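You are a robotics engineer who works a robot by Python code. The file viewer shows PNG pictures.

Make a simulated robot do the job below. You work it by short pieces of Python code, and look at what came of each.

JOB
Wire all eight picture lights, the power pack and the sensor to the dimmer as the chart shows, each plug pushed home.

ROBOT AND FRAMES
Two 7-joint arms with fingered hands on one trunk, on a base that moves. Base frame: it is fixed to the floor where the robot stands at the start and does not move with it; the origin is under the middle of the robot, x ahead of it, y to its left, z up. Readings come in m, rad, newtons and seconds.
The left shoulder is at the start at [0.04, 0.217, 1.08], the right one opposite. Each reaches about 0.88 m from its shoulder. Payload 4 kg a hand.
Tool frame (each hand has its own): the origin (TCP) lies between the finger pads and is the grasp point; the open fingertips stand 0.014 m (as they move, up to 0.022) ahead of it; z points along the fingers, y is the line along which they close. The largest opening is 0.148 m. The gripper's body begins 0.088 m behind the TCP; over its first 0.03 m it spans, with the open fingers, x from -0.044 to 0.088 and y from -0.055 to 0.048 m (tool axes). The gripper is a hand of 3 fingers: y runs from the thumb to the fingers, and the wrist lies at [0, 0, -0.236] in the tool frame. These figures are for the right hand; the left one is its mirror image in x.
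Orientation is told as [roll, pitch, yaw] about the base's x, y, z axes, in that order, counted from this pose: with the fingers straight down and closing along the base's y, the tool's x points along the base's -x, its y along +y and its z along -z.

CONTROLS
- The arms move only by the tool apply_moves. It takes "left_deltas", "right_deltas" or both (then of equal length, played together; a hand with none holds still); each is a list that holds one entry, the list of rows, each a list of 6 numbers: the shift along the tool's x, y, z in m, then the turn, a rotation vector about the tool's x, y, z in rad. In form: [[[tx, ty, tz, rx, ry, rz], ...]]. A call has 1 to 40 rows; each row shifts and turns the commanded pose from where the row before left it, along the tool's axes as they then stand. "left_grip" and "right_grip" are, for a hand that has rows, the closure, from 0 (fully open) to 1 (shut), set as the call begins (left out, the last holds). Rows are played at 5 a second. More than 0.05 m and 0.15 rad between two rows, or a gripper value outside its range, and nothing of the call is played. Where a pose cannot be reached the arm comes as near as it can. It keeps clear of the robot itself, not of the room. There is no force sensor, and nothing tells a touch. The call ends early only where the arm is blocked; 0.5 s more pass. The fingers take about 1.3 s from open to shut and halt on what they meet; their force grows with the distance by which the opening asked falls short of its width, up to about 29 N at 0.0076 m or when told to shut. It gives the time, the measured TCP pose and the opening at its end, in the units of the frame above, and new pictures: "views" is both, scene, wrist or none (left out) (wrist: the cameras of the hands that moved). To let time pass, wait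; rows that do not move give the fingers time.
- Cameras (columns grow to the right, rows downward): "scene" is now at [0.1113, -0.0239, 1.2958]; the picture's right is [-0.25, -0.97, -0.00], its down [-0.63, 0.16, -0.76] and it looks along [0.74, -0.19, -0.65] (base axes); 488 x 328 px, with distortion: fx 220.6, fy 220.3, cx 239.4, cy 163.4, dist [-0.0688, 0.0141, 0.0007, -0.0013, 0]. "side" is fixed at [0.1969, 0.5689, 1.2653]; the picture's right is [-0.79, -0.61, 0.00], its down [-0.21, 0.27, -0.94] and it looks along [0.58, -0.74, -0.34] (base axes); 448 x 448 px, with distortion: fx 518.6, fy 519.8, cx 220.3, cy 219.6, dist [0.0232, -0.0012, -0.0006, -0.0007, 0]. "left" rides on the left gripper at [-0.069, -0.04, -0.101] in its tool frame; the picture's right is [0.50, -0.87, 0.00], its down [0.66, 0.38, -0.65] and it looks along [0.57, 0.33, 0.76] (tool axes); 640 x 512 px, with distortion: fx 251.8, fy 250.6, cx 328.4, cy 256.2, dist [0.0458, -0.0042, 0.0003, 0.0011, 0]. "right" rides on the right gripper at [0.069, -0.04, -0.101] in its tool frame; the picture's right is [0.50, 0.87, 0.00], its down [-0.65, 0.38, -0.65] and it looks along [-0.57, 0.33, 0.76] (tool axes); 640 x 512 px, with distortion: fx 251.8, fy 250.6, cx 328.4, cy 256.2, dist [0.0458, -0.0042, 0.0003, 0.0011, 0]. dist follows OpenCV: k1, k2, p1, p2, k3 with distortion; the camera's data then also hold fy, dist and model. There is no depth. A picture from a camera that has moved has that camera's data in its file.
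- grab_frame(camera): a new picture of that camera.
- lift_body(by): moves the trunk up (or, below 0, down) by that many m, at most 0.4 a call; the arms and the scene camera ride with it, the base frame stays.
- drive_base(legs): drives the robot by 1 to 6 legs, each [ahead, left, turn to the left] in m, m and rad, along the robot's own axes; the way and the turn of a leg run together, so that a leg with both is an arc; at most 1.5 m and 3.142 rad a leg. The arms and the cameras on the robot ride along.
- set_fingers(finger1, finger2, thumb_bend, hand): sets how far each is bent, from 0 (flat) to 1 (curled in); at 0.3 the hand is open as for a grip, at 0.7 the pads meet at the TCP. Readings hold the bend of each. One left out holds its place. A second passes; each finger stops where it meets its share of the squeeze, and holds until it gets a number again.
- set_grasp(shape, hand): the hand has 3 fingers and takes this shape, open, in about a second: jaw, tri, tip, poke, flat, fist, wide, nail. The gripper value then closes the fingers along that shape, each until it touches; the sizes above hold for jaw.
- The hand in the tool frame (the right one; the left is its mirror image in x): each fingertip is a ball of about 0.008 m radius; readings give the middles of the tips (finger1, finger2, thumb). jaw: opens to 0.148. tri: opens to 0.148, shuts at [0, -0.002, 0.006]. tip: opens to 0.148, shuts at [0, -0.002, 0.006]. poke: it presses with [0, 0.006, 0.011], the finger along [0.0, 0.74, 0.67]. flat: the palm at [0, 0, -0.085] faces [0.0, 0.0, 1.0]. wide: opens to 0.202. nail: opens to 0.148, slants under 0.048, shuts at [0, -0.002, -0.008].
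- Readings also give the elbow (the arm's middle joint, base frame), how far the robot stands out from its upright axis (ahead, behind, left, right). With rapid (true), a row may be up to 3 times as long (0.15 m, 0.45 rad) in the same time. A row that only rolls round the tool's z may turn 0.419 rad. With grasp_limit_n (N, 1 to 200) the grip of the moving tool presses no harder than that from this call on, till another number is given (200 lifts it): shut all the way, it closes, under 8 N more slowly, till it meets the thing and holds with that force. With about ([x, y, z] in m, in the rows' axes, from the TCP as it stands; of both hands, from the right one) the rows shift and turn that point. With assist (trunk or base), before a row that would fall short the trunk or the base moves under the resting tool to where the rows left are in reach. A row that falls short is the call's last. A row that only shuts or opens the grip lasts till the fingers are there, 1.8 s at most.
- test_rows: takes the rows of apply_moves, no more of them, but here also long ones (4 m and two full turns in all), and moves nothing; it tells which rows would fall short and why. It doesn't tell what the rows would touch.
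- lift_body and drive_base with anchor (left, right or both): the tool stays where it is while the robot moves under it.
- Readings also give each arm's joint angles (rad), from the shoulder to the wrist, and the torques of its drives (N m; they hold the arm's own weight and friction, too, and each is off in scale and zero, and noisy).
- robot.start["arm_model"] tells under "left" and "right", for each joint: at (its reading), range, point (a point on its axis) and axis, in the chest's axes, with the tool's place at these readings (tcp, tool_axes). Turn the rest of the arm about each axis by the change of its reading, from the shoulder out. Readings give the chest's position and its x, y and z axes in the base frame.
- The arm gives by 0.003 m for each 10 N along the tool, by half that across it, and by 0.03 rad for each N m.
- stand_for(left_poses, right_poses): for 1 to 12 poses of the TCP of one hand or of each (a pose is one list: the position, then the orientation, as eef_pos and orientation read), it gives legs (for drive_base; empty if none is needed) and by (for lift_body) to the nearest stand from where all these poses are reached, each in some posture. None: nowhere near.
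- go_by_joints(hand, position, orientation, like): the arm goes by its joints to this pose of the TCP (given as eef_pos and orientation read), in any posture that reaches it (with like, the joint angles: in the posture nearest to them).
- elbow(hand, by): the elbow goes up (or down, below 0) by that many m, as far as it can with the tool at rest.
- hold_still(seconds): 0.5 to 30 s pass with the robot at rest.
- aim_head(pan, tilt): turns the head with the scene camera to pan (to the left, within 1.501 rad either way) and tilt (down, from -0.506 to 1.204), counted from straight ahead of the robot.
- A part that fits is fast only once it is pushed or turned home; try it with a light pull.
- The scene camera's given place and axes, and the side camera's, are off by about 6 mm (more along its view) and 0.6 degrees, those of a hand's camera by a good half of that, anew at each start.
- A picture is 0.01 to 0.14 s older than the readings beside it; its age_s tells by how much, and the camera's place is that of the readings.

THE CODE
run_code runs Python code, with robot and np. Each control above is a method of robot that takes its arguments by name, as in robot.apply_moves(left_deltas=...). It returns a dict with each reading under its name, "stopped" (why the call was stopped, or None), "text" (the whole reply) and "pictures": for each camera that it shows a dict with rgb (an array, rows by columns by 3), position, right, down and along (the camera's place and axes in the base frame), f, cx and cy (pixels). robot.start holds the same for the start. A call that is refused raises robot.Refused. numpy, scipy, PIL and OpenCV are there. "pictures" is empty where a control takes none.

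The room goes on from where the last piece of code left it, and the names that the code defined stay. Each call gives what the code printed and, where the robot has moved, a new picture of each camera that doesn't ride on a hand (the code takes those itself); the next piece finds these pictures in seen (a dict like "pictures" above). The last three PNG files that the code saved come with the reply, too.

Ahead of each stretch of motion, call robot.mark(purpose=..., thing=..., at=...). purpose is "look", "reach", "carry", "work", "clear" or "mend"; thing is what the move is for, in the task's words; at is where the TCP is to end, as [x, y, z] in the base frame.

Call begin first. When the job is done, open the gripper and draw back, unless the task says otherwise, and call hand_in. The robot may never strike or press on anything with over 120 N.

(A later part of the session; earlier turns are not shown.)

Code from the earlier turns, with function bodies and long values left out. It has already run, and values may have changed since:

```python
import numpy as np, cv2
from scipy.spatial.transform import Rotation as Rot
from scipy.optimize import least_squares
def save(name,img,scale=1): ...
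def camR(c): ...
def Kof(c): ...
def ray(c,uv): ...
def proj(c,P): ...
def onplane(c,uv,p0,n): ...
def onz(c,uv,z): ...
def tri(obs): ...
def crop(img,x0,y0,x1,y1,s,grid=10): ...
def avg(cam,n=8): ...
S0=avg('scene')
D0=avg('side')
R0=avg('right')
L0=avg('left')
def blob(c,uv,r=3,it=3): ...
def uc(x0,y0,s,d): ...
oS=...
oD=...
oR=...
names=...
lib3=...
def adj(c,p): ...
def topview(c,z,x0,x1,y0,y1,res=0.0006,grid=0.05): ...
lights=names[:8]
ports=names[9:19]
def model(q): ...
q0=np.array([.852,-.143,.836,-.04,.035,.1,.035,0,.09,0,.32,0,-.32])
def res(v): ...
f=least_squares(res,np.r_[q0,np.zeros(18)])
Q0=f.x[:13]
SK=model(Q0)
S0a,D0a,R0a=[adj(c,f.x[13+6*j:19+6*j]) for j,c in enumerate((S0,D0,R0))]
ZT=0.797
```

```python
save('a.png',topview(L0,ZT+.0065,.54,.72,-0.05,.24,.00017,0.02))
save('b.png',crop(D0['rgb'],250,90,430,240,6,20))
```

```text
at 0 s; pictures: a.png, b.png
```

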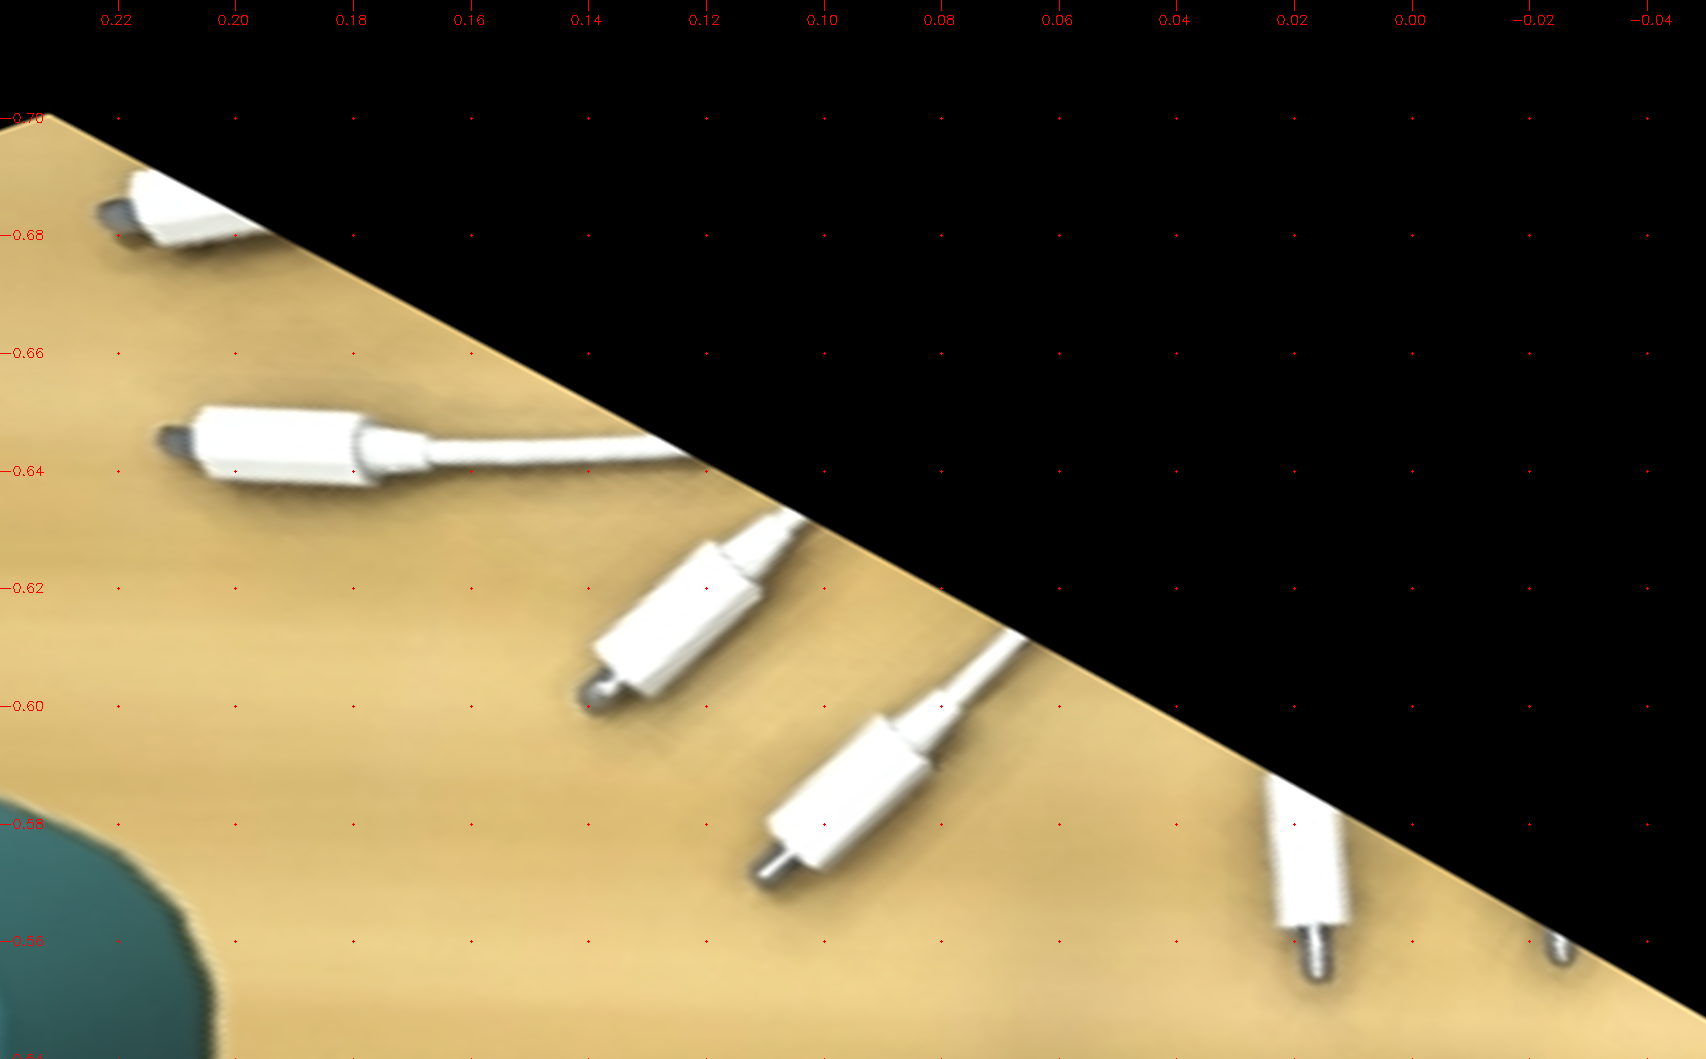

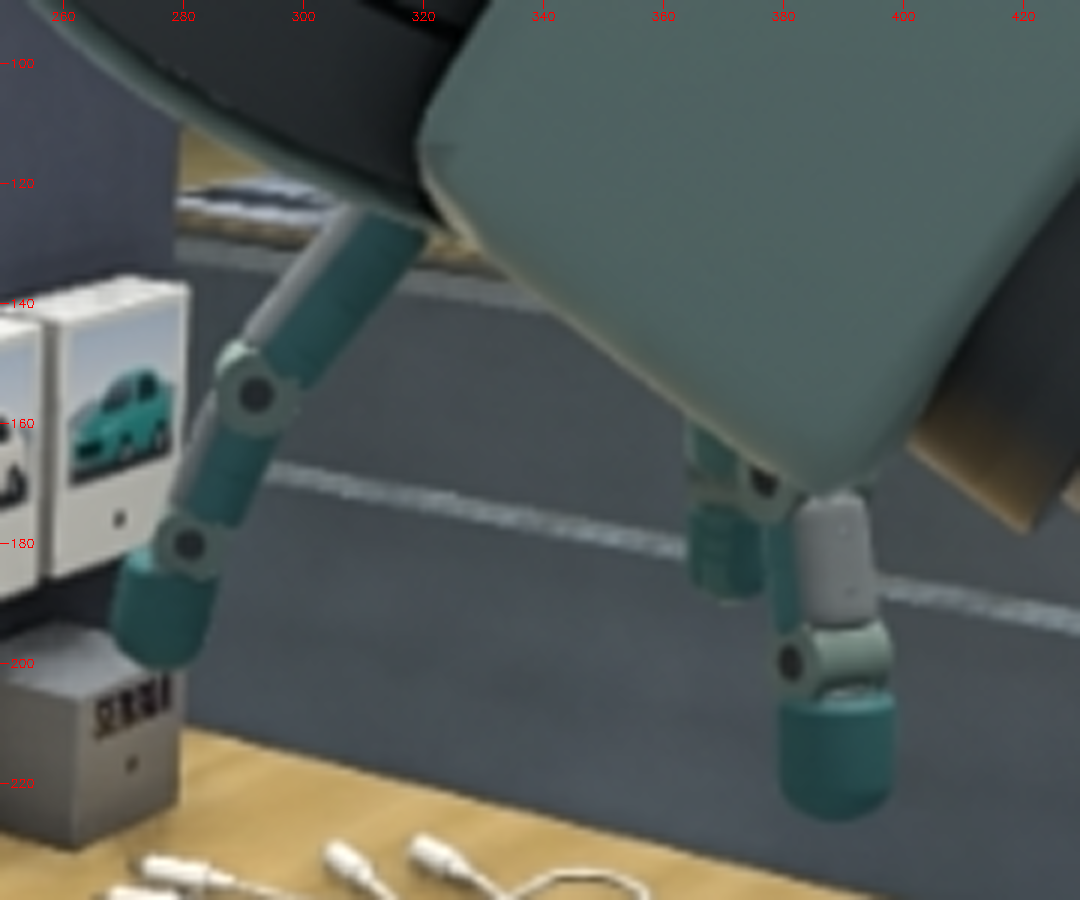

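```python
lib4=r'''
RB=np.diag([-1.,1,-1])
def R_of(o): return Rot.from_euler('xyz',o).as_matrix()@RB
def o_of(R): return Rot.from_matrix(R@RB.T).as_euler('xyz')
def Rz(a): return Rot.from_euler('z',a).as_matrix()
def Rtool(yaw,al,pitch=0.,roll=0.):
    z=np.array([np.sin(al),0,-np.cos(al)]); y=-np.array([np.cos(al),0,np.sin(al)]); x=np.cross(y,z)
    return Rz(yaw)@Rot.from_euler('y',-pitch).as_matrix()@Rot.from_euler('x',roll).as_matrix()@np.stack([x,y,z],1)
AM=robot.start['arm_model']
def fk(h,q,full=False):
    m=AM[h]; R=np.eye(3); t=np.zeros(3); pts=[]; axs=[]
    for i in range(7):
        p=np.array(m['point'][i]); a=np.array(m['axis'][i]); a=a/np.linalg.norm(a)
        pts.append(R@p+t); axs.append(R@a)
        Ri=cv2.Rodrigues(a*(q[i]-m['at'][i]))[0]; t=R@(p-Ri@p)+t; R=R@Ri
    P=R@np.array(m['tcp'])+t; Rt=R@np.array(m['tool_axes']).T
    return (P,Rt,np.array(pts),np.array(axs)) if full else (P,Rt)
def ik(h,P,R,q0,it=60):
    q=np.array(q0,float); rg=np.array(AM[h]['range'])
    for i in range(it):
        p,r,pts,axs=fk(h,q,True)
        e=np.r_[P-p,0.3*Rot.from_matrix(R@r.T).as_rotvec()]
        if np.linalg.norm(e)<2e-4: break
        J=np.r_[np.cross(axs,p-pts).T,0.3*axs.T]
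        dq=J.T@np.linalg.solve(J@J.T+1e-4*np.eye(6),e); dq*=min(1,0.4/np.abs(dq).max())
        q=np.clip(q+dq,rg[:,0]+.03,rg[:,1]-.03)
    return q,np.linalg.norm(e)
'''
open('lib.py','a').write(lib4); exec(lib4)
st=robot.start
for h in('left','right'):
    p,r=fk(h,st[h+'_joint angles']); print(np.array(st['chest position'])+np.array(st['chest axes']).T@p, st[h+'_eef_pos'])
PL={ # plug body centre x,y, direction deg
'L1a':(.685,.203,10),'L1b':(.644,.19,2),'L2a':(.815,.162,-20),'L2b':(.78,.172,-20),'L3a':(.615,.125,42),'L3b':(.585,.096,42),'L4a':(.576,.018,88),'L4b':(.579,-.022,92)}
PL={k:(x,y,90+a) for k,(x,y,a) in PL.items()}
PL.update(C1a=(.787,-.222,-20),C1b=(.773,-.258,-22),C2a=(.733,-.143,42),C2b=(.711,-.11,42),
 R1a=(.592,-.525,-92),R1b=(.572,-.54,-98),R2a=(.80,-.395,10),R2b=(.807,-.432,8),R3a=(.667,-.287,98),R3b=(.634,-.293,95),R4a=(.755,-.483,-38),R4b=(.733,-.515,-34))
AL=np.radians(50)
def pose(x,y,z,yaw): return [x,y,z]+list(o_of(Rtool(np.radians(yaw),AL)))
lp=[pose(*PL[k][:2],.81,PL[k][2]) for k in('L1b','L2a','L3a','L4a','C1a','R3b')]+[pose(.87,.22,.92,0),pose(.84,-.24,.83,0),pose(.87,-.2,.92,0)]
rp=[pose(*PL[k][:2],.81,PL[k][2]) for k in('L2a','C1b','R1a','R2b','R3a','R4b')]+[pose(.87,-.51,.92,0),pose(.84,.013,.83,0),pose(.87,-.1,.92,0)]
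print(robot.stand_for(left_poses=lp,right_poses=rp)['text'])
```

```text
[ 0.4487 -0.005   1.0811] [0.4523, -0.0055, 1.0784]
[ 0.3638 -0.3706  1.1481] [0.3689, -0.3725, 1.1461]
legs: None
by: None
at 0 s; pictures: scene, side
```

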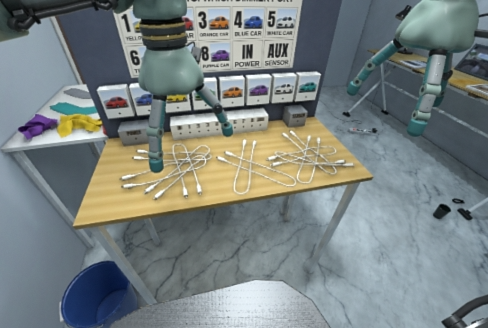

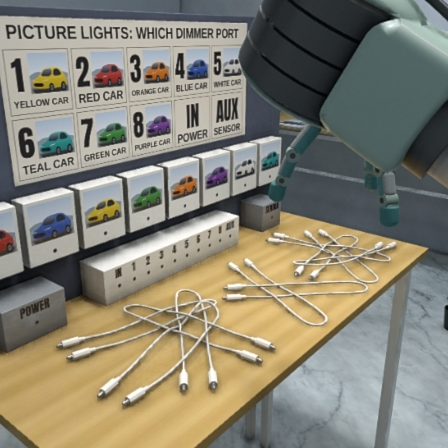

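```python
import time
rng=np.random.default_rng(0)
def sols(h,P,R,chest,n=14):
    rg=np.array(AM[h]['range']); out=[]
    for i in range(n):
        q0=rg[:,0]+rng.random(7)*(rg[:,1]-rg[:,0]); q0[3]=1.4; q0[0]=rng.uniform(0,1.5); q0[1]=rng.uniform(0,1.5); q0[2]=rng.uniform(-1.2,1.2)
        q,e=ik(h,np.array(P)-chest,R,q0,40)
        if e<1e-3: out.append(q)
    return out
t=time.time()
for chest in (np.array([.22,-.147,1.08]),):
    print(chest)
    T={k:([x,y,.81],a) for k,(x,y,a) in PL.items() if k[-1]=='a'}
    for k in('red','yellow','orange','teal','POWER','IN','p4','p7','AUX','SENSOR'): T[k]=(SK[k]-[.02,0,0],-1.6)
    for k,(P_,a) in T.items():
        s=''
        for h in('left','right'):
            so=sols(h,P_,Rtool(np.radians(a),AL),chest,10)
            s+=' %s %2d'%(h,len(so))
            if so: s+=' |q6| %.2f..%.2f q4 %.2f'%(min(abs(q[5]) for q in so),max(abs(q[5]) for q in so),so[0][3])
        print(k,s)
print(time.time()-t)
```

```text
[ 0.22  -0.147  1.08 ]
L1a  left  5 |q6| 2.44..2.83 q4 1.68 right  1 |q6| 0.70..0.70 q4 0.83
L2a  left  4 |q6| 1.85..2.83 q4 1.49 right  2 |q6| 0.54..0.91 q4 0.74
L3a  left  1 |q6| 2.83..2.83 q4 1.57 right  4 |q6| 1.71..1.85 q4 0.89
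L4a  left  0 right  0
C1a  left  4 |q6| 1.74..1.83 q4 1.83 right  4 |q6| 2.01..2.54 q4 1.89
C2a  left  4 |q6| 2.26..2.83 q4 1.61 right  4 |q6| 1.45..2.12 q4 2.11
R1a  left  2 |q6| 0.70..0.99 q4 1.30 right  6 |q6| 2.50..2.83 q4 2.17
R2a  left  0 right  4 |q6| 1.38..2.12 q4 2.06
R3a  left  0 right  8 |q6| 1.49..2.73 q4 1.75
R4a  left  0 right  5 |q6| 1.97..2.48 q4 2.11
red  left  9 |q6| 1.12..2.16 q4 1.70 right  0
yellow  left  6 |q6| 0.82..2.18 q4 1.82 right  5 |q6| 1.56..1.83 q4 1.11
orange  left  6 |q6| 1.60..1.60 q4 1.51 right  5 |q6| 2.05..2.22 q4 1.73
teal  left  0 right  8 |q6| 0.86..2.21 q4 1.80
POWER  left  6 |q6| 1.88..1.97 q4 1.86 right  0
IN  left  3 |q6| 1.40..1.78 q4 1.93 right  2 |q6| 1.54..1.63 q4 1.20
p4  left  5 |q6| 1.85..2.00 q4 1.77 right  7 |q6| 1.35..2.05 q4 1.68
p7  left  7 |q6| 1.49..1.96 q4 1.52 right  5 |q6| 1.57..2.04 q4 1.88
AUX  left  6 |q6| 1.52..1.87 q4 1.27 right  4 |q6| 1.88..1.97 q4 1.96
SENSOR  left  0 right  4 |q6| 1.22..2.00 q4 1.94
12.266884326934814
at 0 s; pictures: none, as the robot has not moved
```

```python
chest=np.array([.22,-.147,1.08])
for h,ks in(('left',['red','IN','p4','p7']),('right',['p3','AUX','teal'])):
    for k in ks:
        so=sols(h,SK[k]-[.02,0,0],Rtool(-.028,AL),chest,30)
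        so.sort(key=lambda q:fk(h,q,True)[2][3][2])
        print(h,k)
        for q in so[::max(1,len(so)//6)]: print('   ',np.round(q,2),np.round(fk(h,q,True)[2][3]+chest,2))
```

```text
left red
    [ 0.79  0.34  0.1   1.7   2.83  2.03 -0.74] [0.52 0.2  0.86]
    [ 0.87  0.74 -0.42  1.7   1.2  -1.66 -2.26] [0.49 0.31 0.92]
    [ 1.07 -0.22  0.85  1.7   0.42 -2.09  2.97] [0.58 0.01 0.93]
    [ 0.94  0.83 -0.59  1.7  -2.83  1.54  0.03] [0.48 0.33 0.95]
    [ 0.95  0.84 -0.61  1.7  -2.82  1.53  0.04] [0.48 0.33 0.95]
    [ 1.28 -0.34  1.17  1.7   0.12 -1.92  2.61] [ 0.6  -0.02  0.99]
    [ 1.28  1.   -1.17  1.7  -2.59  1.23  0.39] [0.47 0.36 1.03]
    [ 1.52  1.03 -1.53  1.7  -2.5   1.07  0.57] [0.47 0.37 1.07]
left IN
    [ 0.53 -0.19  0.02  1.93  2.37  1.92 -0.72] [0.46 0.   0.79]
    [ 0.57  0.12 -0.3   1.93  2.55  1.95 -0.33] [0.48 0.11 0.79]
    [ 0.64  0.28 -0.49  1.93  0.77 -1.92 -1.99] [0.49 0.16 0.81]
    [ 0.77  0.45 -0.74  1.93  2.83  1.84  0.21] [0.51 0.21 0.85]
    [ 0.79  0.48 -0.78  1.93  0.86 -1.83 -1.74] [0.51 0.22 0.86]
    [ 1.22  0.66 -1.42  1.93  0.92 -1.57 -1.37] [0.55 0.27 0.98]
left p4
    [ 0.58 -0.22 -0.42  1.77  0.33 -1.91 -2.19] [ 0.47 -0.02  0.8 ]
    [ 0.59 -0.18 -0.46  1.77  2.26  1.93 -0.24] [ 0.48 -0.01  0.8 ]
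    [ 0.62 -0.14 -0.51  1.77  0.42 -1.95 -2.06] [0.49 0.01 0.8 ]
    [ 0.74  0.03 -0.74  1.77  0.62 -2.   -1.76] [0.52 0.06 0.83]
    [ 0.83  0.12 -0.88  1.77  0.72 -2.   -1.61] [0.54 0.09 0.85]
    [ 0.89  0.16 -0.97  1.77  0.78 -1.99 -1.52] [0.55 0.11 0.87]
    [ 1.01  0.23 -1.14  1.77  2.74  1.95  0.5 ] [0.57 0.13 0.9 ]
    [ 1.91  0.03 -2.42  1.77  1.03 -1.15 -0.59] [0.61 0.06 1.18]
left p7
    [ 0.65 -0.37 -0.57  1.52  2.15  1.83 -0.05] [ 0.48 -0.08  0.83]
    [ 0.72 -0.28 -0.69  1.52  0.31 -1.9  -1.87] [ 0.5  -0.05  0.84]
    [ 0.74 -0.25 -0.74  1.52  2.26  1.92  0.09] [ 0.51 -0.04  0.84]
    [ 0.81 -0.19 -0.85  1.52  2.35  1.96  0.19] [ 0.53 -0.02  0.85]
    [ 0.97 -0.08 -1.09  1.52  0.72 -1.97 -1.41] [0.56 0.02 0.89]
    [ 1.12 -0.02 -1.3   1.52  0.87 -1.93 -1.23] [0.59 0.04 0.93]
    [ 1.55 -0.03 -1.89  1.52  1.14 -1.59 -0.89] [0.62 0.03 1.07]
    [ 1.64 -0.06 -2.01  1.52 -2.83  1.49  1.45] [0.62 0.02 1.09]
    [ 1.76 -0.13 -2.18  1.52  1.21 -1.34 -0.76] [ 0.61 -0.    1.13]
right p3
    [ 0.61 -0.37 -0.47  1.58  0.12 -1.84 -2.11] [ 0.47 -0.22  0.82]
    [ 0.68 -0.26 -0.62  1.58  0.28 -1.93 -1.91] [ 0.49 -0.25  0.83]
    [ 0.74 -0.18 -0.74  1.58  2.25  1.99  0.08] [ 0.51 -0.28  0.84]
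    [ 0.78 -0.14 -0.8   1.58  2.3   2.01  0.14] [ 0.52 -0.29  0.84]
    [ 1.01  0.02 -1.14  1.58  0.8  -2.02 -1.31] [ 0.57 -0.34  0.9 ]
    [ 1.67  0.   -2.05  1.58 -2.83  1.5   1.5 ] [ 0.62 -0.34  1.1 ]
    [ 1.67  0.   -2.05  1.58 -2.83  1.5   1.5 ] [ 0.62 -0.34  1.1 ]
right AUX
    [ 0.51 -0.09 -0.11  1.96  0.5  -1.97 -2.41] [ 0.46 -0.33  0.78]
    [ 0.52 -0.01 -0.19  1.96  2.39  1.99 -0.47] [ 0.47 -0.35  0.78]
    [ 0.56  0.11 -0.31  1.96  2.47  2.   -0.31] [ 0.47 -0.39  0.79]
    [ 0.58  0.18 -0.39  1.96  0.7  -2.   -2.03] [ 0.48 -0.42  0.8 ]
    [ 0.58  0.19 -0.4   1.96  0.7  -2.   -2.03] [ 0.48 -0.42  0.8 ]
    [ 0.52 -0.37  0.16  1.96  2.25  1.85 -0.85] [ 0.45 -0.23  0.8 ]
    [ 0.61  0.24 -0.45  1.96  2.56  1.99 -0.13] [ 0.48 -0.44  0.8 ]
    [ 0.71  0.39 -0.66  1.96  2.69  1.95  0.12] [ 0.5  -0.48  0.84]
    [ 0.92  0.56 -1.    1.96  0.9  -1.84 -1.5 ] [ 0.52 -0.54  0.9 ]
    [ 1.4   0.65 -1.69  1.96  0.94 -1.56 -1.13] [ 0.56 -0.56  1.03]
    [ 1.68  0.58 -2.08  1.96  0.91 -1.37 -0.92] [ 0.58 -0.54  1.1 ]
right teal
    [ 0.79  0.18  0.29  1.8   0.95 -2.19 -2.59] [ 0.53 -0.44  0.85]
    [ 0.75  0.38  0.08  1.8   2.8   2.09 -0.69] [ 0.51 -0.5   0.85]
    [ 0.75  0.42  0.04  1.8   1.09 -2.05 -2.37] [ 0.5  -0.51  0.86]
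    [ 1.07 -0.25  0.88  1.8   0.39 -2.11  2.97] [ 0.58 -0.29  0.93]
    [ 0.96  0.92 -0.69  1.8  -2.83  1.53  0.19] [ 0.46 -0.64  0.97]
    [ 1.06  0.98 -0.86  1.8   1.2  -1.44 -2.01] [ 0.46 -0.65  0.99]
at 0 s; pictures: none, as the robot has not moved
```

```python
lib5=r'''
from scipy.interpolate import PchipInterpolator
ST={}
CMD={}
def upd(r,sync=()):
    for k,v in r.items():
        if k not in('pictures','text'): ST[k]=v
    for h in sync: CMD[h]=meas(h)
    if r.get('stopped'): print('STOPPED:',r['stopped'])
    return r
def meas(h): return np.array(ST[h+'_eef_pos']),R_of(ST[h+'_orientation'])
def show(h):
    P,R=meas(h); c=CMD.get(h,(P,R))
    print(h,'t=%.1f'%ST['time_s'],'pos',P,'m-c mm',np.round(1e3*(P-c[0]),1),'rot',np.round(Rot.from_matrix(R@c[1].T).as_rotvec(),3),'gap',ST[h+'_finger_gap'],'q',np.round(ST[h+'_joint angles'],2),'elb',np.round(ST[h+'_elbow'],2))
    print('   tips',np.round(1e3*np.array(ST[h+'_fingertips']),1).tolist(),'bend',ST[h+'_bend'])
def path(start,wps,v=0.04,w=0.12,n=None,nmin=2):
    # smooth path through waypoints -> list of poses
    Ps=[start[0]]+[np.array(p,float) for p,_ in wps]; Rs=[start[1]]+[r for _,r in wps]
    rv=[Rot.from_matrix(Rs[i].T@Rs[i+1]).as_rotvec() for i in range(len(wps))]
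    d=np.array([max(np.linalg.norm(Ps[i+1]-Ps[i])/v,np.linalg.norm(rv[i])/w,1e-3) for i in range(len(wps))])
    s=np.r_[0,np.cumsum(d)]; f=PchipInterpolator(s,np.array(Ps))
    N=n or max(nmin,int(np.ceil(s[-1]*1.0+1.5)))
    # trapezoid speed
    sp=np.minimum(1,np.minimum(np.arange(N)+1,N-np.arange(N))/2.2); u=np.cumsum(sp)/sp.sum()*s[-1]
    out=[]
    for x in u:
        i=min(np.searchsorted(s,x,side='right')-1,len(wps)-1); a=(x-s[i])/d[i]
        out.append((f(min(x,s[-1])),Rs[i]@Rot.from_rotvec(rv[i]*min(a,1)).as_matrix()))
    return out
def rows_of(start,poses):
    P,R=start; rows=[]
    for p,r in poses:
        rows.append([float(x) for x in np.r_[R.T@(p-P),Rot.from_matrix(R.T@r).as_rotvec()]]); P,R=p,r
    return rows
def plan(W,v=0.04,w=0.12,n=None,nmin=2):
    ps={h:path(CMD[h],W[h],v,w,n,nmin) for h in W}; N=max(len(p) for p in ps.values())
    return {h:path(CMD[h],W[h],v,w,N) for h in W}
def test(left=None,right=None,**k):
    W={h:x for h,x in(('left',left),('right',right)) if x is not None}; ps=plan(W,**k)
    r=robot.test_rows(**{h+'_deltas':[rows_of(CMD[h],ps[h])[:40]] for h in W}); print(len(list(ps.values())[0]),'rows:',r['text']); return r
def move(left=None,right=None,lg=None,rg=None,v=0.04,w=0.12,n=None,nmin=2,hold=0,quiet=False,**kw):
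    W={h:x for h,x in(('left',left),('right',right)) if x is not None}; ps=plan(W,v,w,n,nmin)
    rows={h:rows_of(CMD[h],ps[h])+[[0.]*6]*hold for h in W}; N=len(list(rows.values())[0])
    for i in range(0,N,40):
        a={h+'_deltas':[rows[h][i:i+40]] for h in W}
        if i==0:
            if lg is not None: a['left_grip']=float(lg)
            if rg is not None: a['right_grip']=float(rg)
        r=upd(robot.apply_moves(**a,**kw))
        if r.get('stopped'): break
    for h in W:
        CMD[h]=ps[h][-1] if not r.get('stopped') else meas(h)
        if not quiet: show(h)
    if r.get('stopped'): print(r['text'])
    return r
def shot(cam,n=4):
    ps=[robot.grab_frame(camera=cam)['pictures'][cam] for i in range(n)]
    c=dict(ps[-1]); c['rgb']=np.clip(np.mean([p['rgb'].astype(float) for p in ps],0)+.5,0,255).astype(np.uint8)
    if cam in('left','right'):
        c['tcp']=meas(cam); c['tips']=np.array(ST[cam+'_fingertips'])
    c['cam']=cam; c['t']=ST.get('time_s')
    return c
'''
open('lib.py','a').write(lib5); exec(lib5)
upd(robot.start)
robot.mark(purpose='reach',thing='cables on the table',at=[0.65,-0.15,1.16])
r=upd(robot.drive_base(legs=[[0.2,-0.145,0.0]])); print(r['text'])
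r=upd(robot.lift_body(by=0.07),('left','right')); print(r['text'])
```

```text
time_s: 2.6
left_eef_pos: [0.6533, -0.1478, 1.0791]
left_orientation: [0.001, -0.002, 0.0]
left_finger_gap: 0.1479
left_shape: jaw
left_bend: [0.3, 0.3, 0.3]
left_fingertips: [[-0.0708, 0.041, 0.0056], [0.0711, 0.041, 0.0066], [-0.0005, -0.0821, 0.007]]
left_joint angles: [2.1, 0.187, -1.574, 1.471, -1.789, 2.115, -0.976]
left_joint torques: [15.79, 1.43, 4.42, -3.73, -0.17, 0.03, -0.07]
left_elbow: [0.556, 0.1098, 1.265]
right_eef_pos: [0.5693, -0.5148, 1.1466]
right_orientation: [0.001, 0.001, -0.001]
right_finger_gap: 0.1478
right_shape: jaw
right_bend: [0.3, 0.3, 0.3]
right_fingertips: [[0.0704, 0.0409, 0.0056], [-0.0714, 0.0403, 0.0058], [-0.0005, -0.082, 0.0058]]
right_joint angles: [-0.058, 2.559, 0.159, 1.721, -1.138, 1.777, 1.234]
right_joint torques: [6.98, 8.16, 3.85, -4.67, -0.06, -0.04, -0.07]
right_elbow: [0.2888, -0.5565, 1.3842]
trunk travel left (down, up): [-0.25, 0.256]
robot x, y, heading: [0.2036, -0.1448, 0.003]
stands out: [0.546, 0.276, 0.313, 0.487]
chest position: [0.205, -0.1462, 1.0796]
chest axes: [[1.0, 0.0001, -0.0031], [-0.0001, 1.0, 0.0008], [0.0031, -0.0008, 1.0]]
head pan, tilt: [-0.251, 0.703]
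time_s: 4.2
left_eef_pos: [0.653, -0.1495, 1.147]
left_orientation: [0.001, 0.0, 0.0]
left_finger_gap: 0.1479
left_shape: jaw
left_bend: [0.3, 0.3, 0.3]
left_fingertips: [[-0.0708, 0.041, 0.0056], [0.0711, 0.041, 0.0066], [-0.0005, -0.0821, 0.007]]
left_joint angles: [2.098, 0.187, -1.574, 1.473, -1.789, 2.115, -0.976]
left_joint torques: [16.66, 2.16, 4.84, -3.52, 0.08, 0.12, -0.1]
left_elbow: [0.5557, 0.1094, 1.3308]
right_eef_pos: [0.5686, -0.5159, 1.2145]
right_orientation: [0.002, 0.003, -0.001]
right_finger_gap: 0.1478
right_shape: jaw
right_bend: [0.3, 0.3, 0.3]
right_fingertips: [[0.0704, 0.0409, 0.0056], [-0.0714, 0.0403, 0.0058], [-0.0005, -0.082, 0.0058]]
right_joint angles: [-0.058, 2.559, 0.161, 1.721, -1.138, 1.778, 1.236]
right_joint torques: [7.96, 8.82, 4.06, -4.77, 0.01, 0.16, -0.07]
right_elbow: [0.2912, -0.5556, 1.4565]
trunk travel left (down, up): [-0.32, 0.186]
robot x, y, heading: [0.2036, -0.1448, 0.003]
stands out: [0.548, 0.276, 0.313, 0.488]
chest position: [0.2059, -0.1457, 1.1492]
chest axes: [[1.0, 0.0001, -0.0039], [-0.0001, 1.0, 0.0014], [0.0039, -0.0014, 1.0]]
head pan, tilt: [-0.251, 0.703]
at 4 s; pictures: scene, side
```

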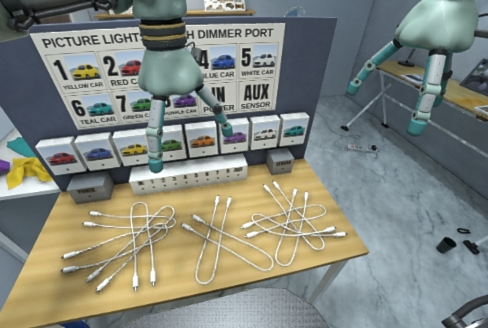

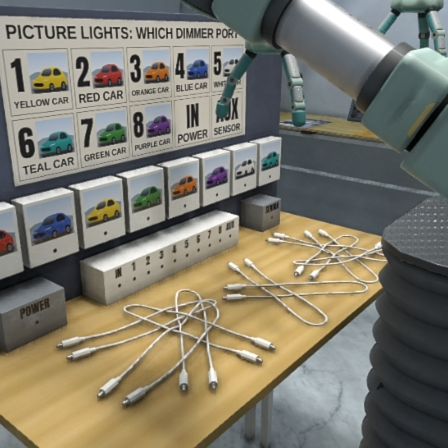

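```python
S1=shot('scene',6);D1=shot('side',6);L1=shot('left',8);R1=shot('right',8)
save('a.png',np.hstack([L1['rgb'],R1['rgb']]),1.4)
save('b.png',topview(L1,ZT+.005,.48,.9,-.45,.35,.00045))
save('c.png',topview(R1,ZT+.005,.48,.9,-.62,.05,.0004))
```

```text
at 4 s; pictures: a.png, b.png, c.png
```

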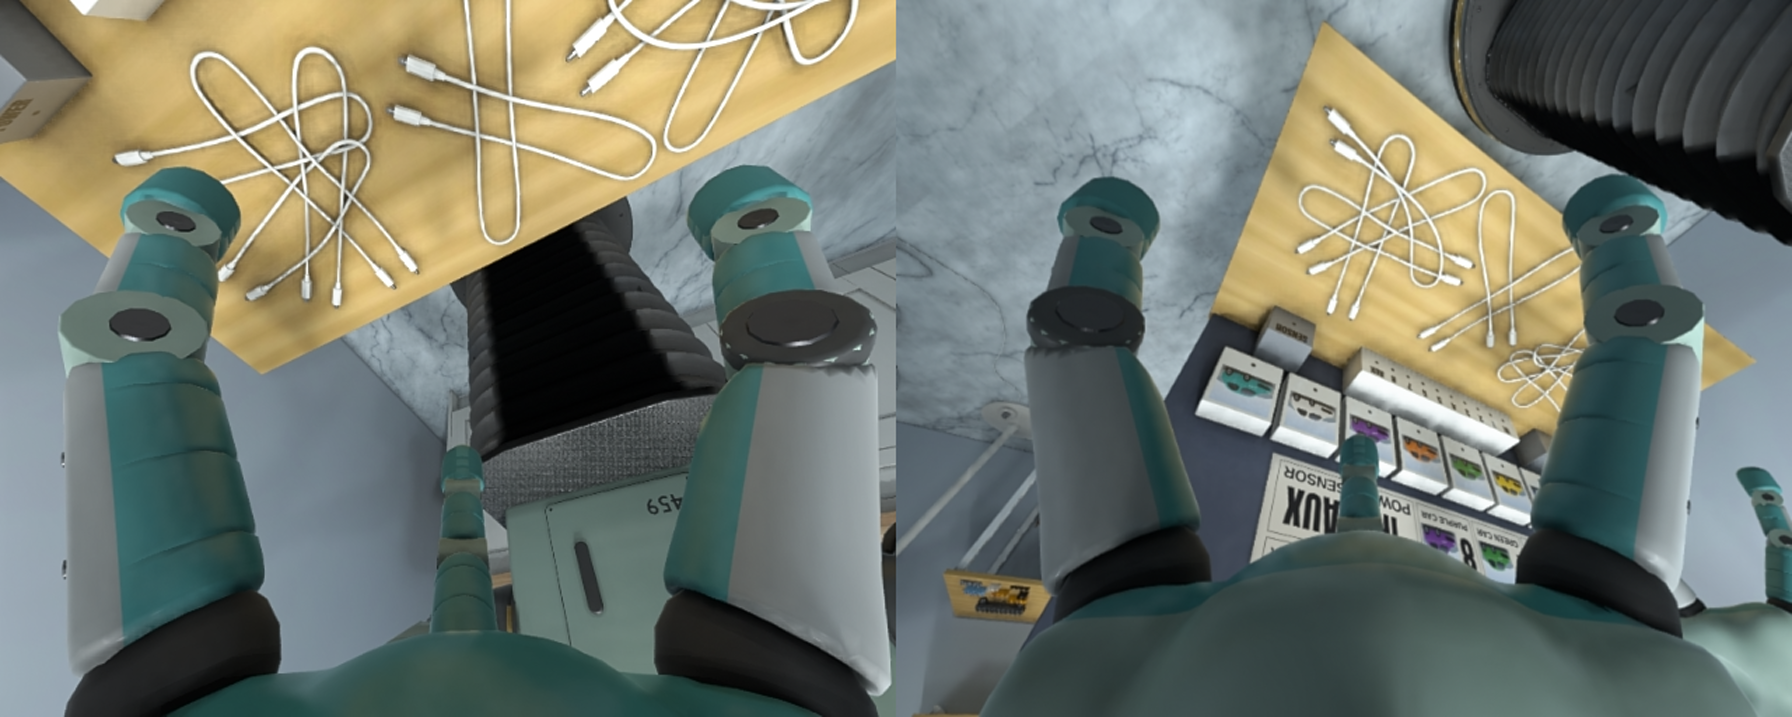

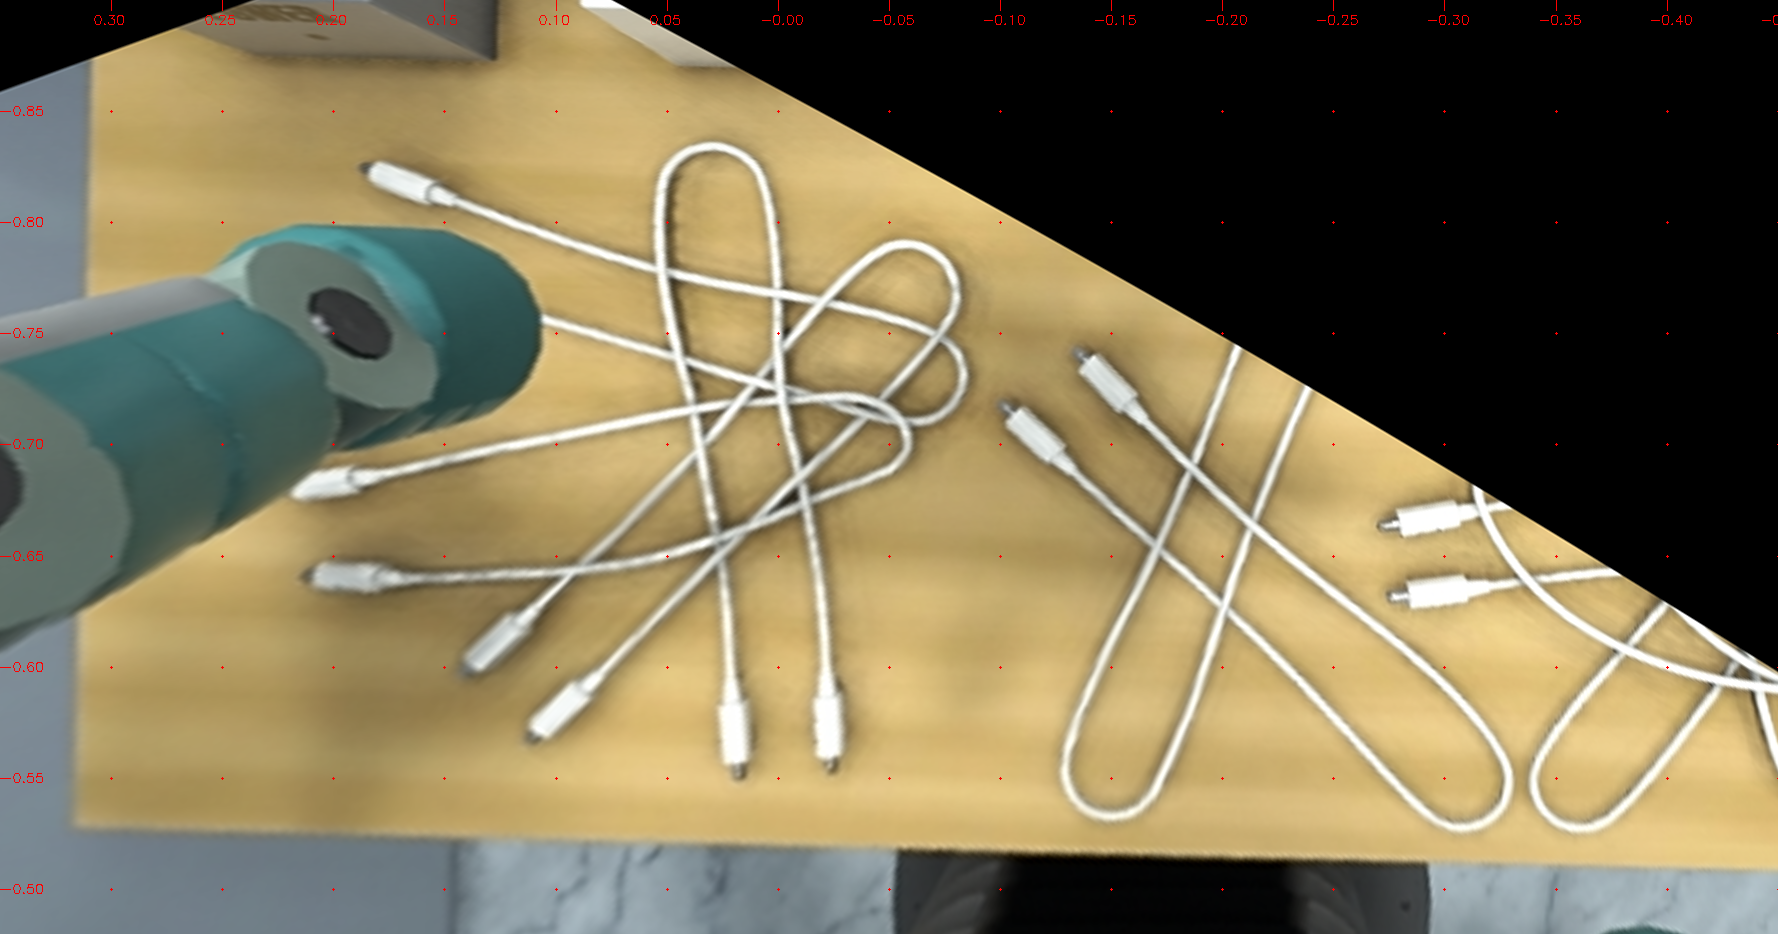

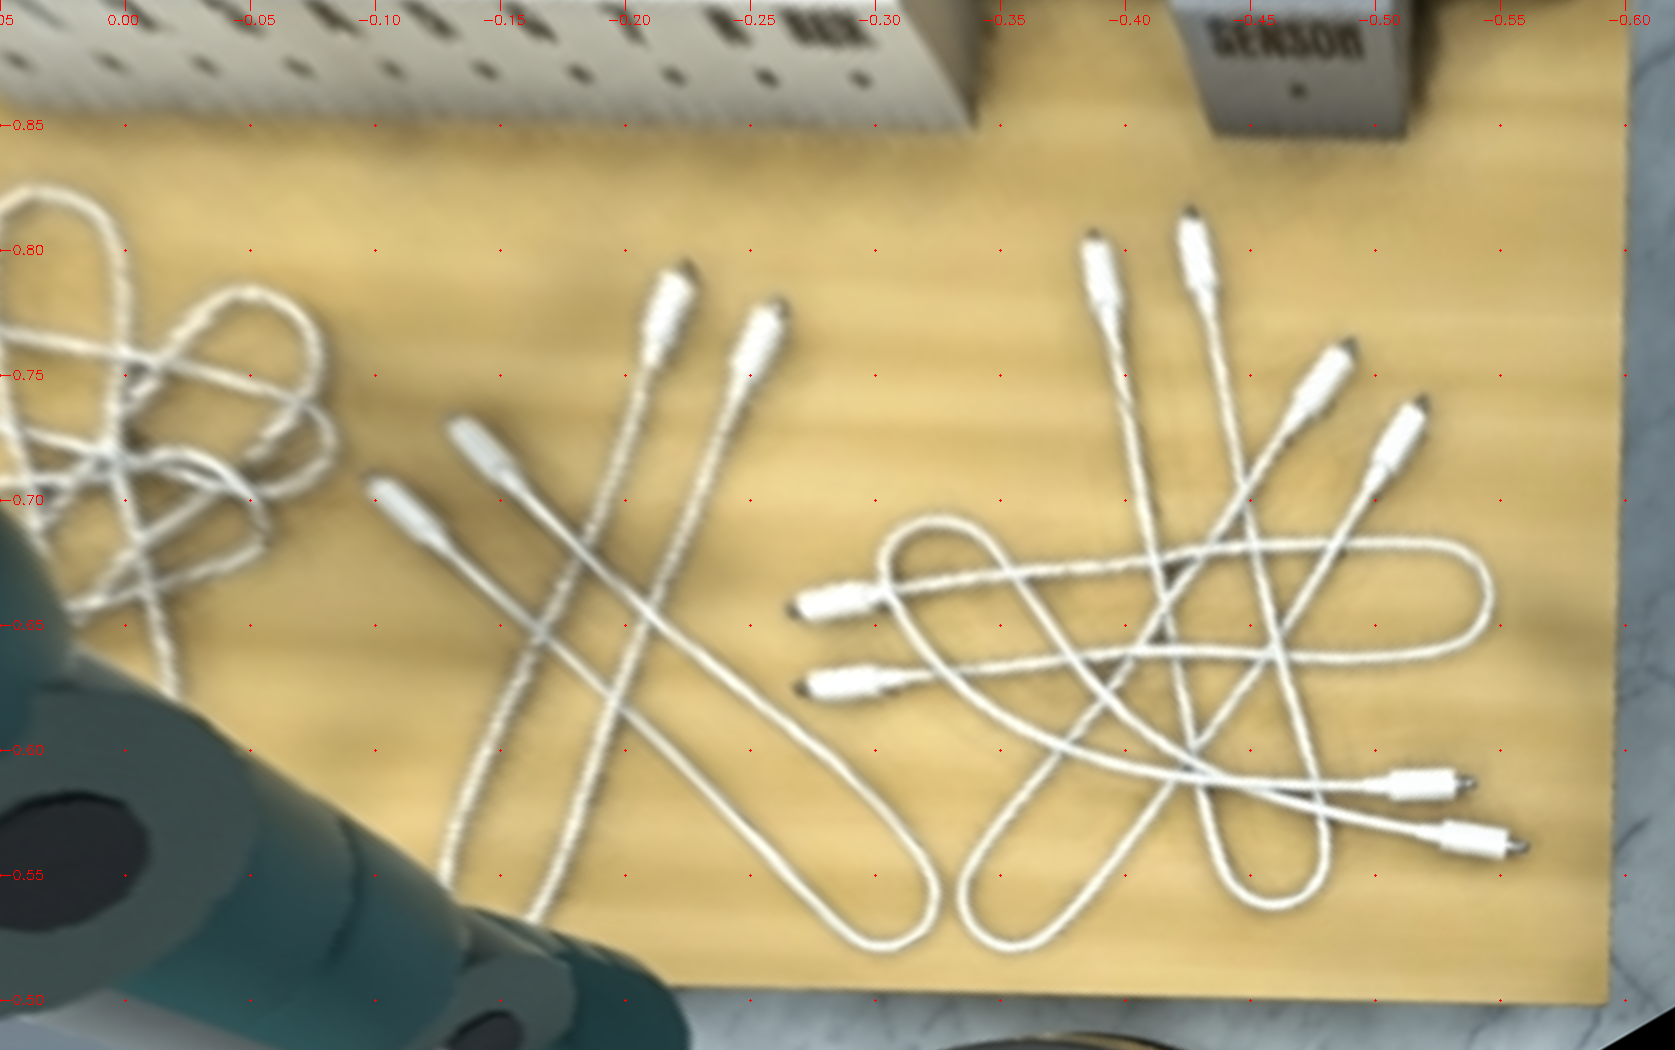

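```python
def enh(img,lo=120,hi=255):
    g=img.astype(float)[...,2]; g=np.clip((g-lo)/(hi-lo),0,1)**2; return np.repeat((g*255).astype(np.uint8)[...,None],3,2)
L1=shot('left',20)
save('a.png',np.hstack([crop(L1['rgb'],325,50,385,120,12),crop(enh(L1['rgb']),325,50,385,120,12)]))
save('b.png',crop(L1['rgb'],150,50,280,190,8))
save('c.png',np.hstack([crop(D1['rgb'],240,270,300,310,14),crop(enh(D1['rgb'],60,240),240,270,300,310,14)]))
```

```text
at 4 s; pictures: a.png, b.png, c.png
```

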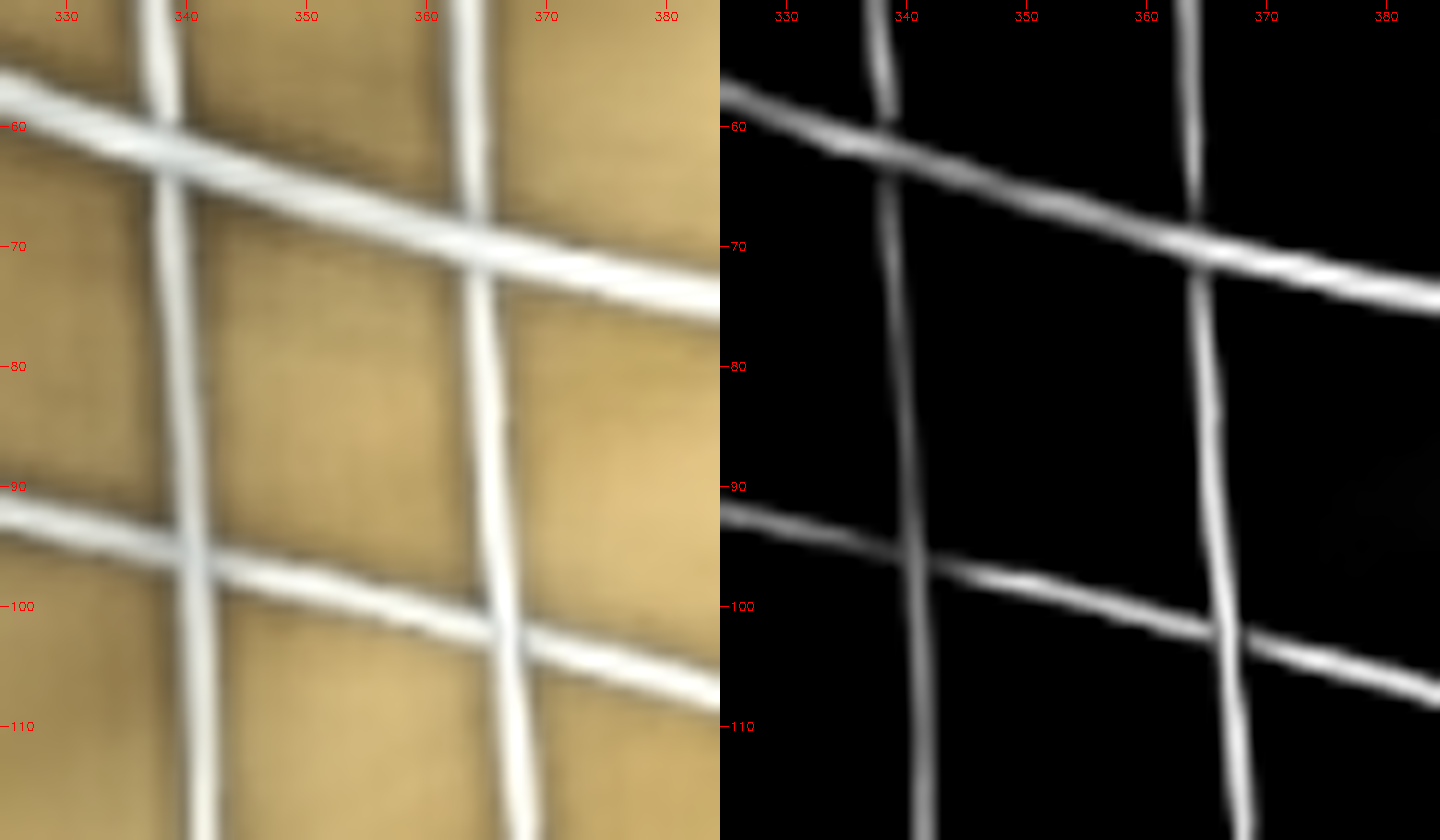

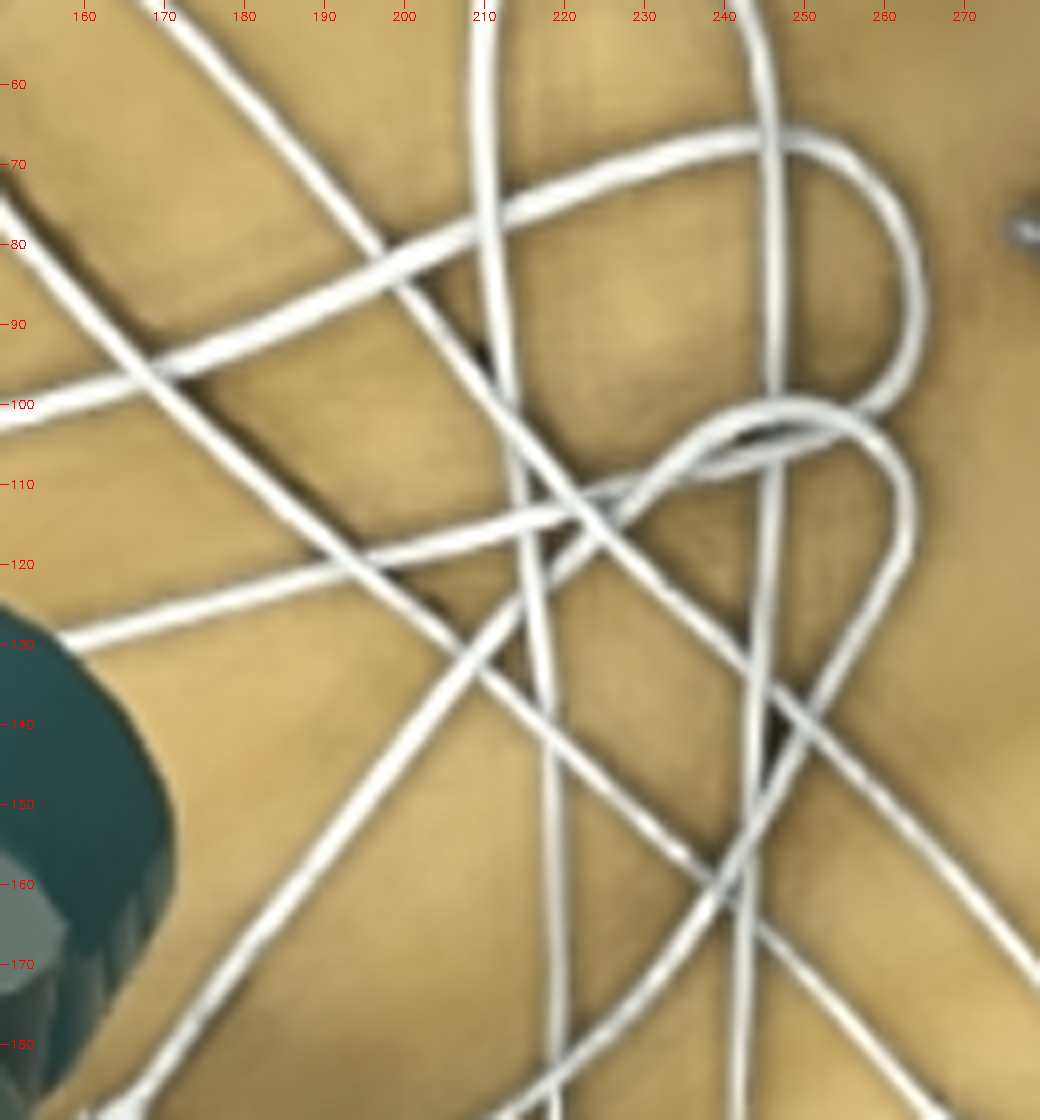

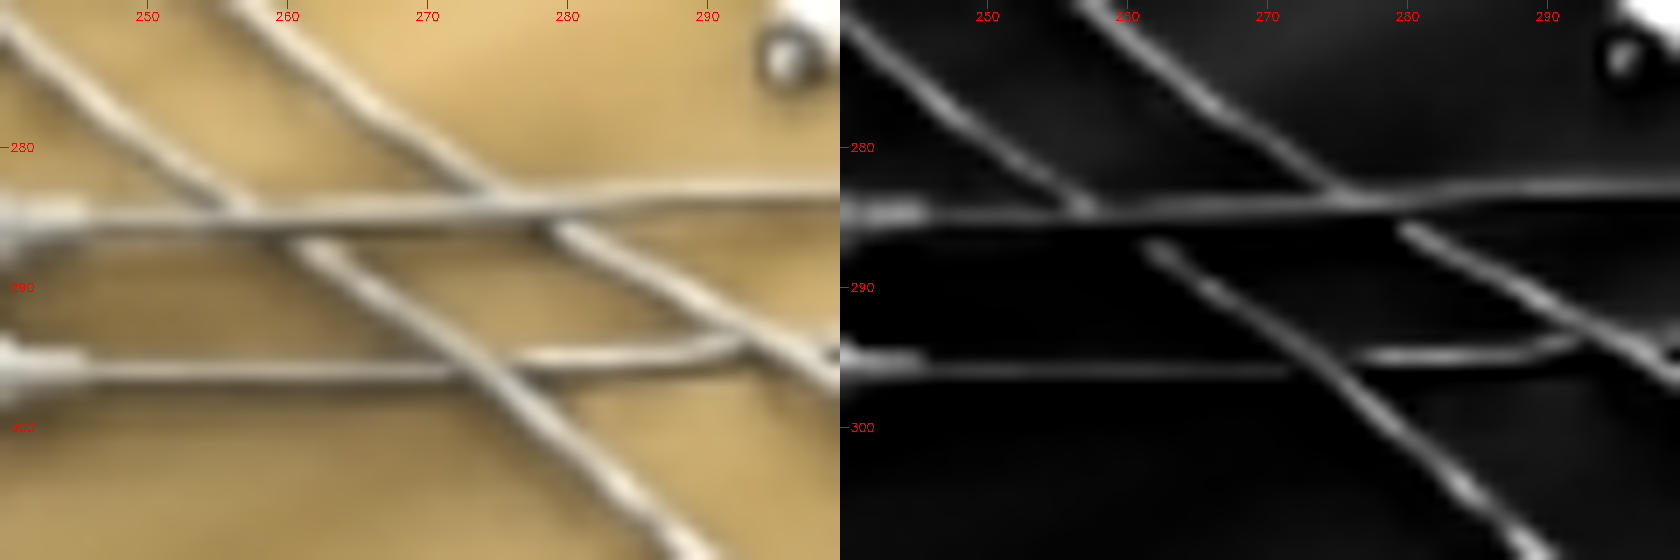

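```python
lib6=r'''
def chestT(): return np.array(ST['chest position'])+np.array([.004,0,-.002]),np.array(ST['chest axes']).T
def ikw(h,P,R,q0,it=80):
    c,A=chestT(); return ik(h,A.T@(np.array(P)-c),A.T@R,q0,it)
def fkw(h,q):
    c,A=chestT(); p,r,pts,ax=fk(h,q,True); return c+A@p,A@r,pts@A.T+c
'''
open('lib.py','a').write(lib6); exec(lib6)
TG={'right':(np.array([.70,-.27,.93]),Rtool(np.radians(-20),AL)),'left':(np.array([.70,-.02,.95]),Rtool(np.radians(-15),AL))}
QL={}
for h in TG:
    for seed in([1.2,.6,-1.3,1.9,.9,-1.7,-1.3],[1.3,.9,-1.3,1.9,1.,-1.5,-1.3],[1.5,1.,-1.5,1.9,1.,-1.3,-1.1]):
        q,e=ikw(h,*TG[h],seed); print(h,np.round(q,2),e,fkw(h,q)[2][3])
    QL[h]=q
    q0=np.array(ST[h+'_joint angles'])
    for a in np.linspace(0,1,9):
        p,r,pts=fkw(h,q0+(q-q0)*a); print('   ',np.round(p,2),'wrist',np.round(pts[5],2),'elb',np.round(pts[3],2))
```

```text
right [ 1.41  0.42 -1.65  2.29  1.88 -2.83  0.17] 0.00019222421982806624 [ 0.5871 -0.4816  1.0898]
right [ 1.41  0.42 -1.65  2.29  1.88 -2.83  0.16] 0.0001763933565870784 [ 0.5873 -0.4815  1.0908]
right [ 1.52  0.4  -1.77  2.29  1.75 -2.6   0.08] 2.2339543353286574e-06 [ 0.5928 -0.4771  1.1244]
    [ 0.57 -0.51  1.22] wrist [ 0.57 -0.51  1.45] elb [ 0.29 -0.56  1.45]
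    [ 0.62 -0.53  1.2 ] wrist [ 0.52 -0.63  1.39] elb [ 0.24 -0.64  1.39]
    [ 0.68 -0.56  1.2 ] wrist [ 0.5  -0.69  1.29] elb [ 0.22 -0.69  1.3 ]
    [ 0.74 -0.59  1.16] wrist [ 0.52 -0.68  1.19] elb [ 0.24 -0.72  1.2 ]
    [ 0.79 -0.58  1.08] wrist [ 0.56 -0.62  1.11] elb [ 0.3  -0.72  1.12]
    [ 0.8  -0.49  0.97] wrist [ 0.59 -0.51  1.07] elb [ 0.38 -0.69  1.07]
    [ 0.77 -0.38  0.9 ] wrist [ 0.6  -0.4   1.06] elb [ 0.46 -0.64  1.05]
    [ 0.72 -0.31  0.89] wrist [ 0.58 -0.29  1.07] elb [ 0.54 -0.56  1.07]
    [ 0.7  -0.27  0.93] wrist [ 0.53 -0.21  1.08] elb [ 0.59 -0.48  1.12]
left [ 1.2   0.76 -1.32  2.45  1.15 -1.89 -1.24] 2.2583349772017485e-05 [0.5151 0.3015 1.0518]
left [ 1.29  0.77 -1.43  2.45  1.12 -1.83 -1.2 ] 3.793790104747263e-06 [0.5193 0.3047 1.0738]
left [ 1.49  0.77 -1.67  2.45  1.06 -1.71 -1.11] 8.69270593342312e-06 [0.5273 0.3055 1.1209]
    [ 0.65 -0.15  1.15] wrist [ 0.65 -0.15  1.38] elb [0.56 0.11 1.33]
    [ 0.63 -0.2   1.12] wrist [ 0.66 -0.13  1.34] elb [0.57 0.14 1.3 ]
    [ 0.6  -0.25  1.13] wrist [ 0.65 -0.1   1.3 ] elb [0.58 0.16 1.28]
    [ 0.59 -0.29  1.16] wrist [ 0.65 -0.08  1.26] elb [0.58 0.19 1.25]
    [ 0.62 -0.29  1.19] wrist [ 0.63 -0.06  1.22] elb [0.58 0.21 1.22]
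    [ 0.68 -0.26  1.18] wrist [ 0.61 -0.04  1.18] elb [0.57 0.24 1.19]
    [ 0.73 -0.2   1.12] wrist [ 0.59 -0.02  1.15] elb [0.56 0.26 1.17]
    [ 0.74 -0.12  1.03] wrist [0.56 0.01 1.12] elb [0.54 0.28 1.14]
    [ 0.7  -0.02  0.95] wrist [0.53 0.03 1.1 ] elb [0.53 0.31 1.12]
at 4 s; pictures: none, as the robot has not moved
```

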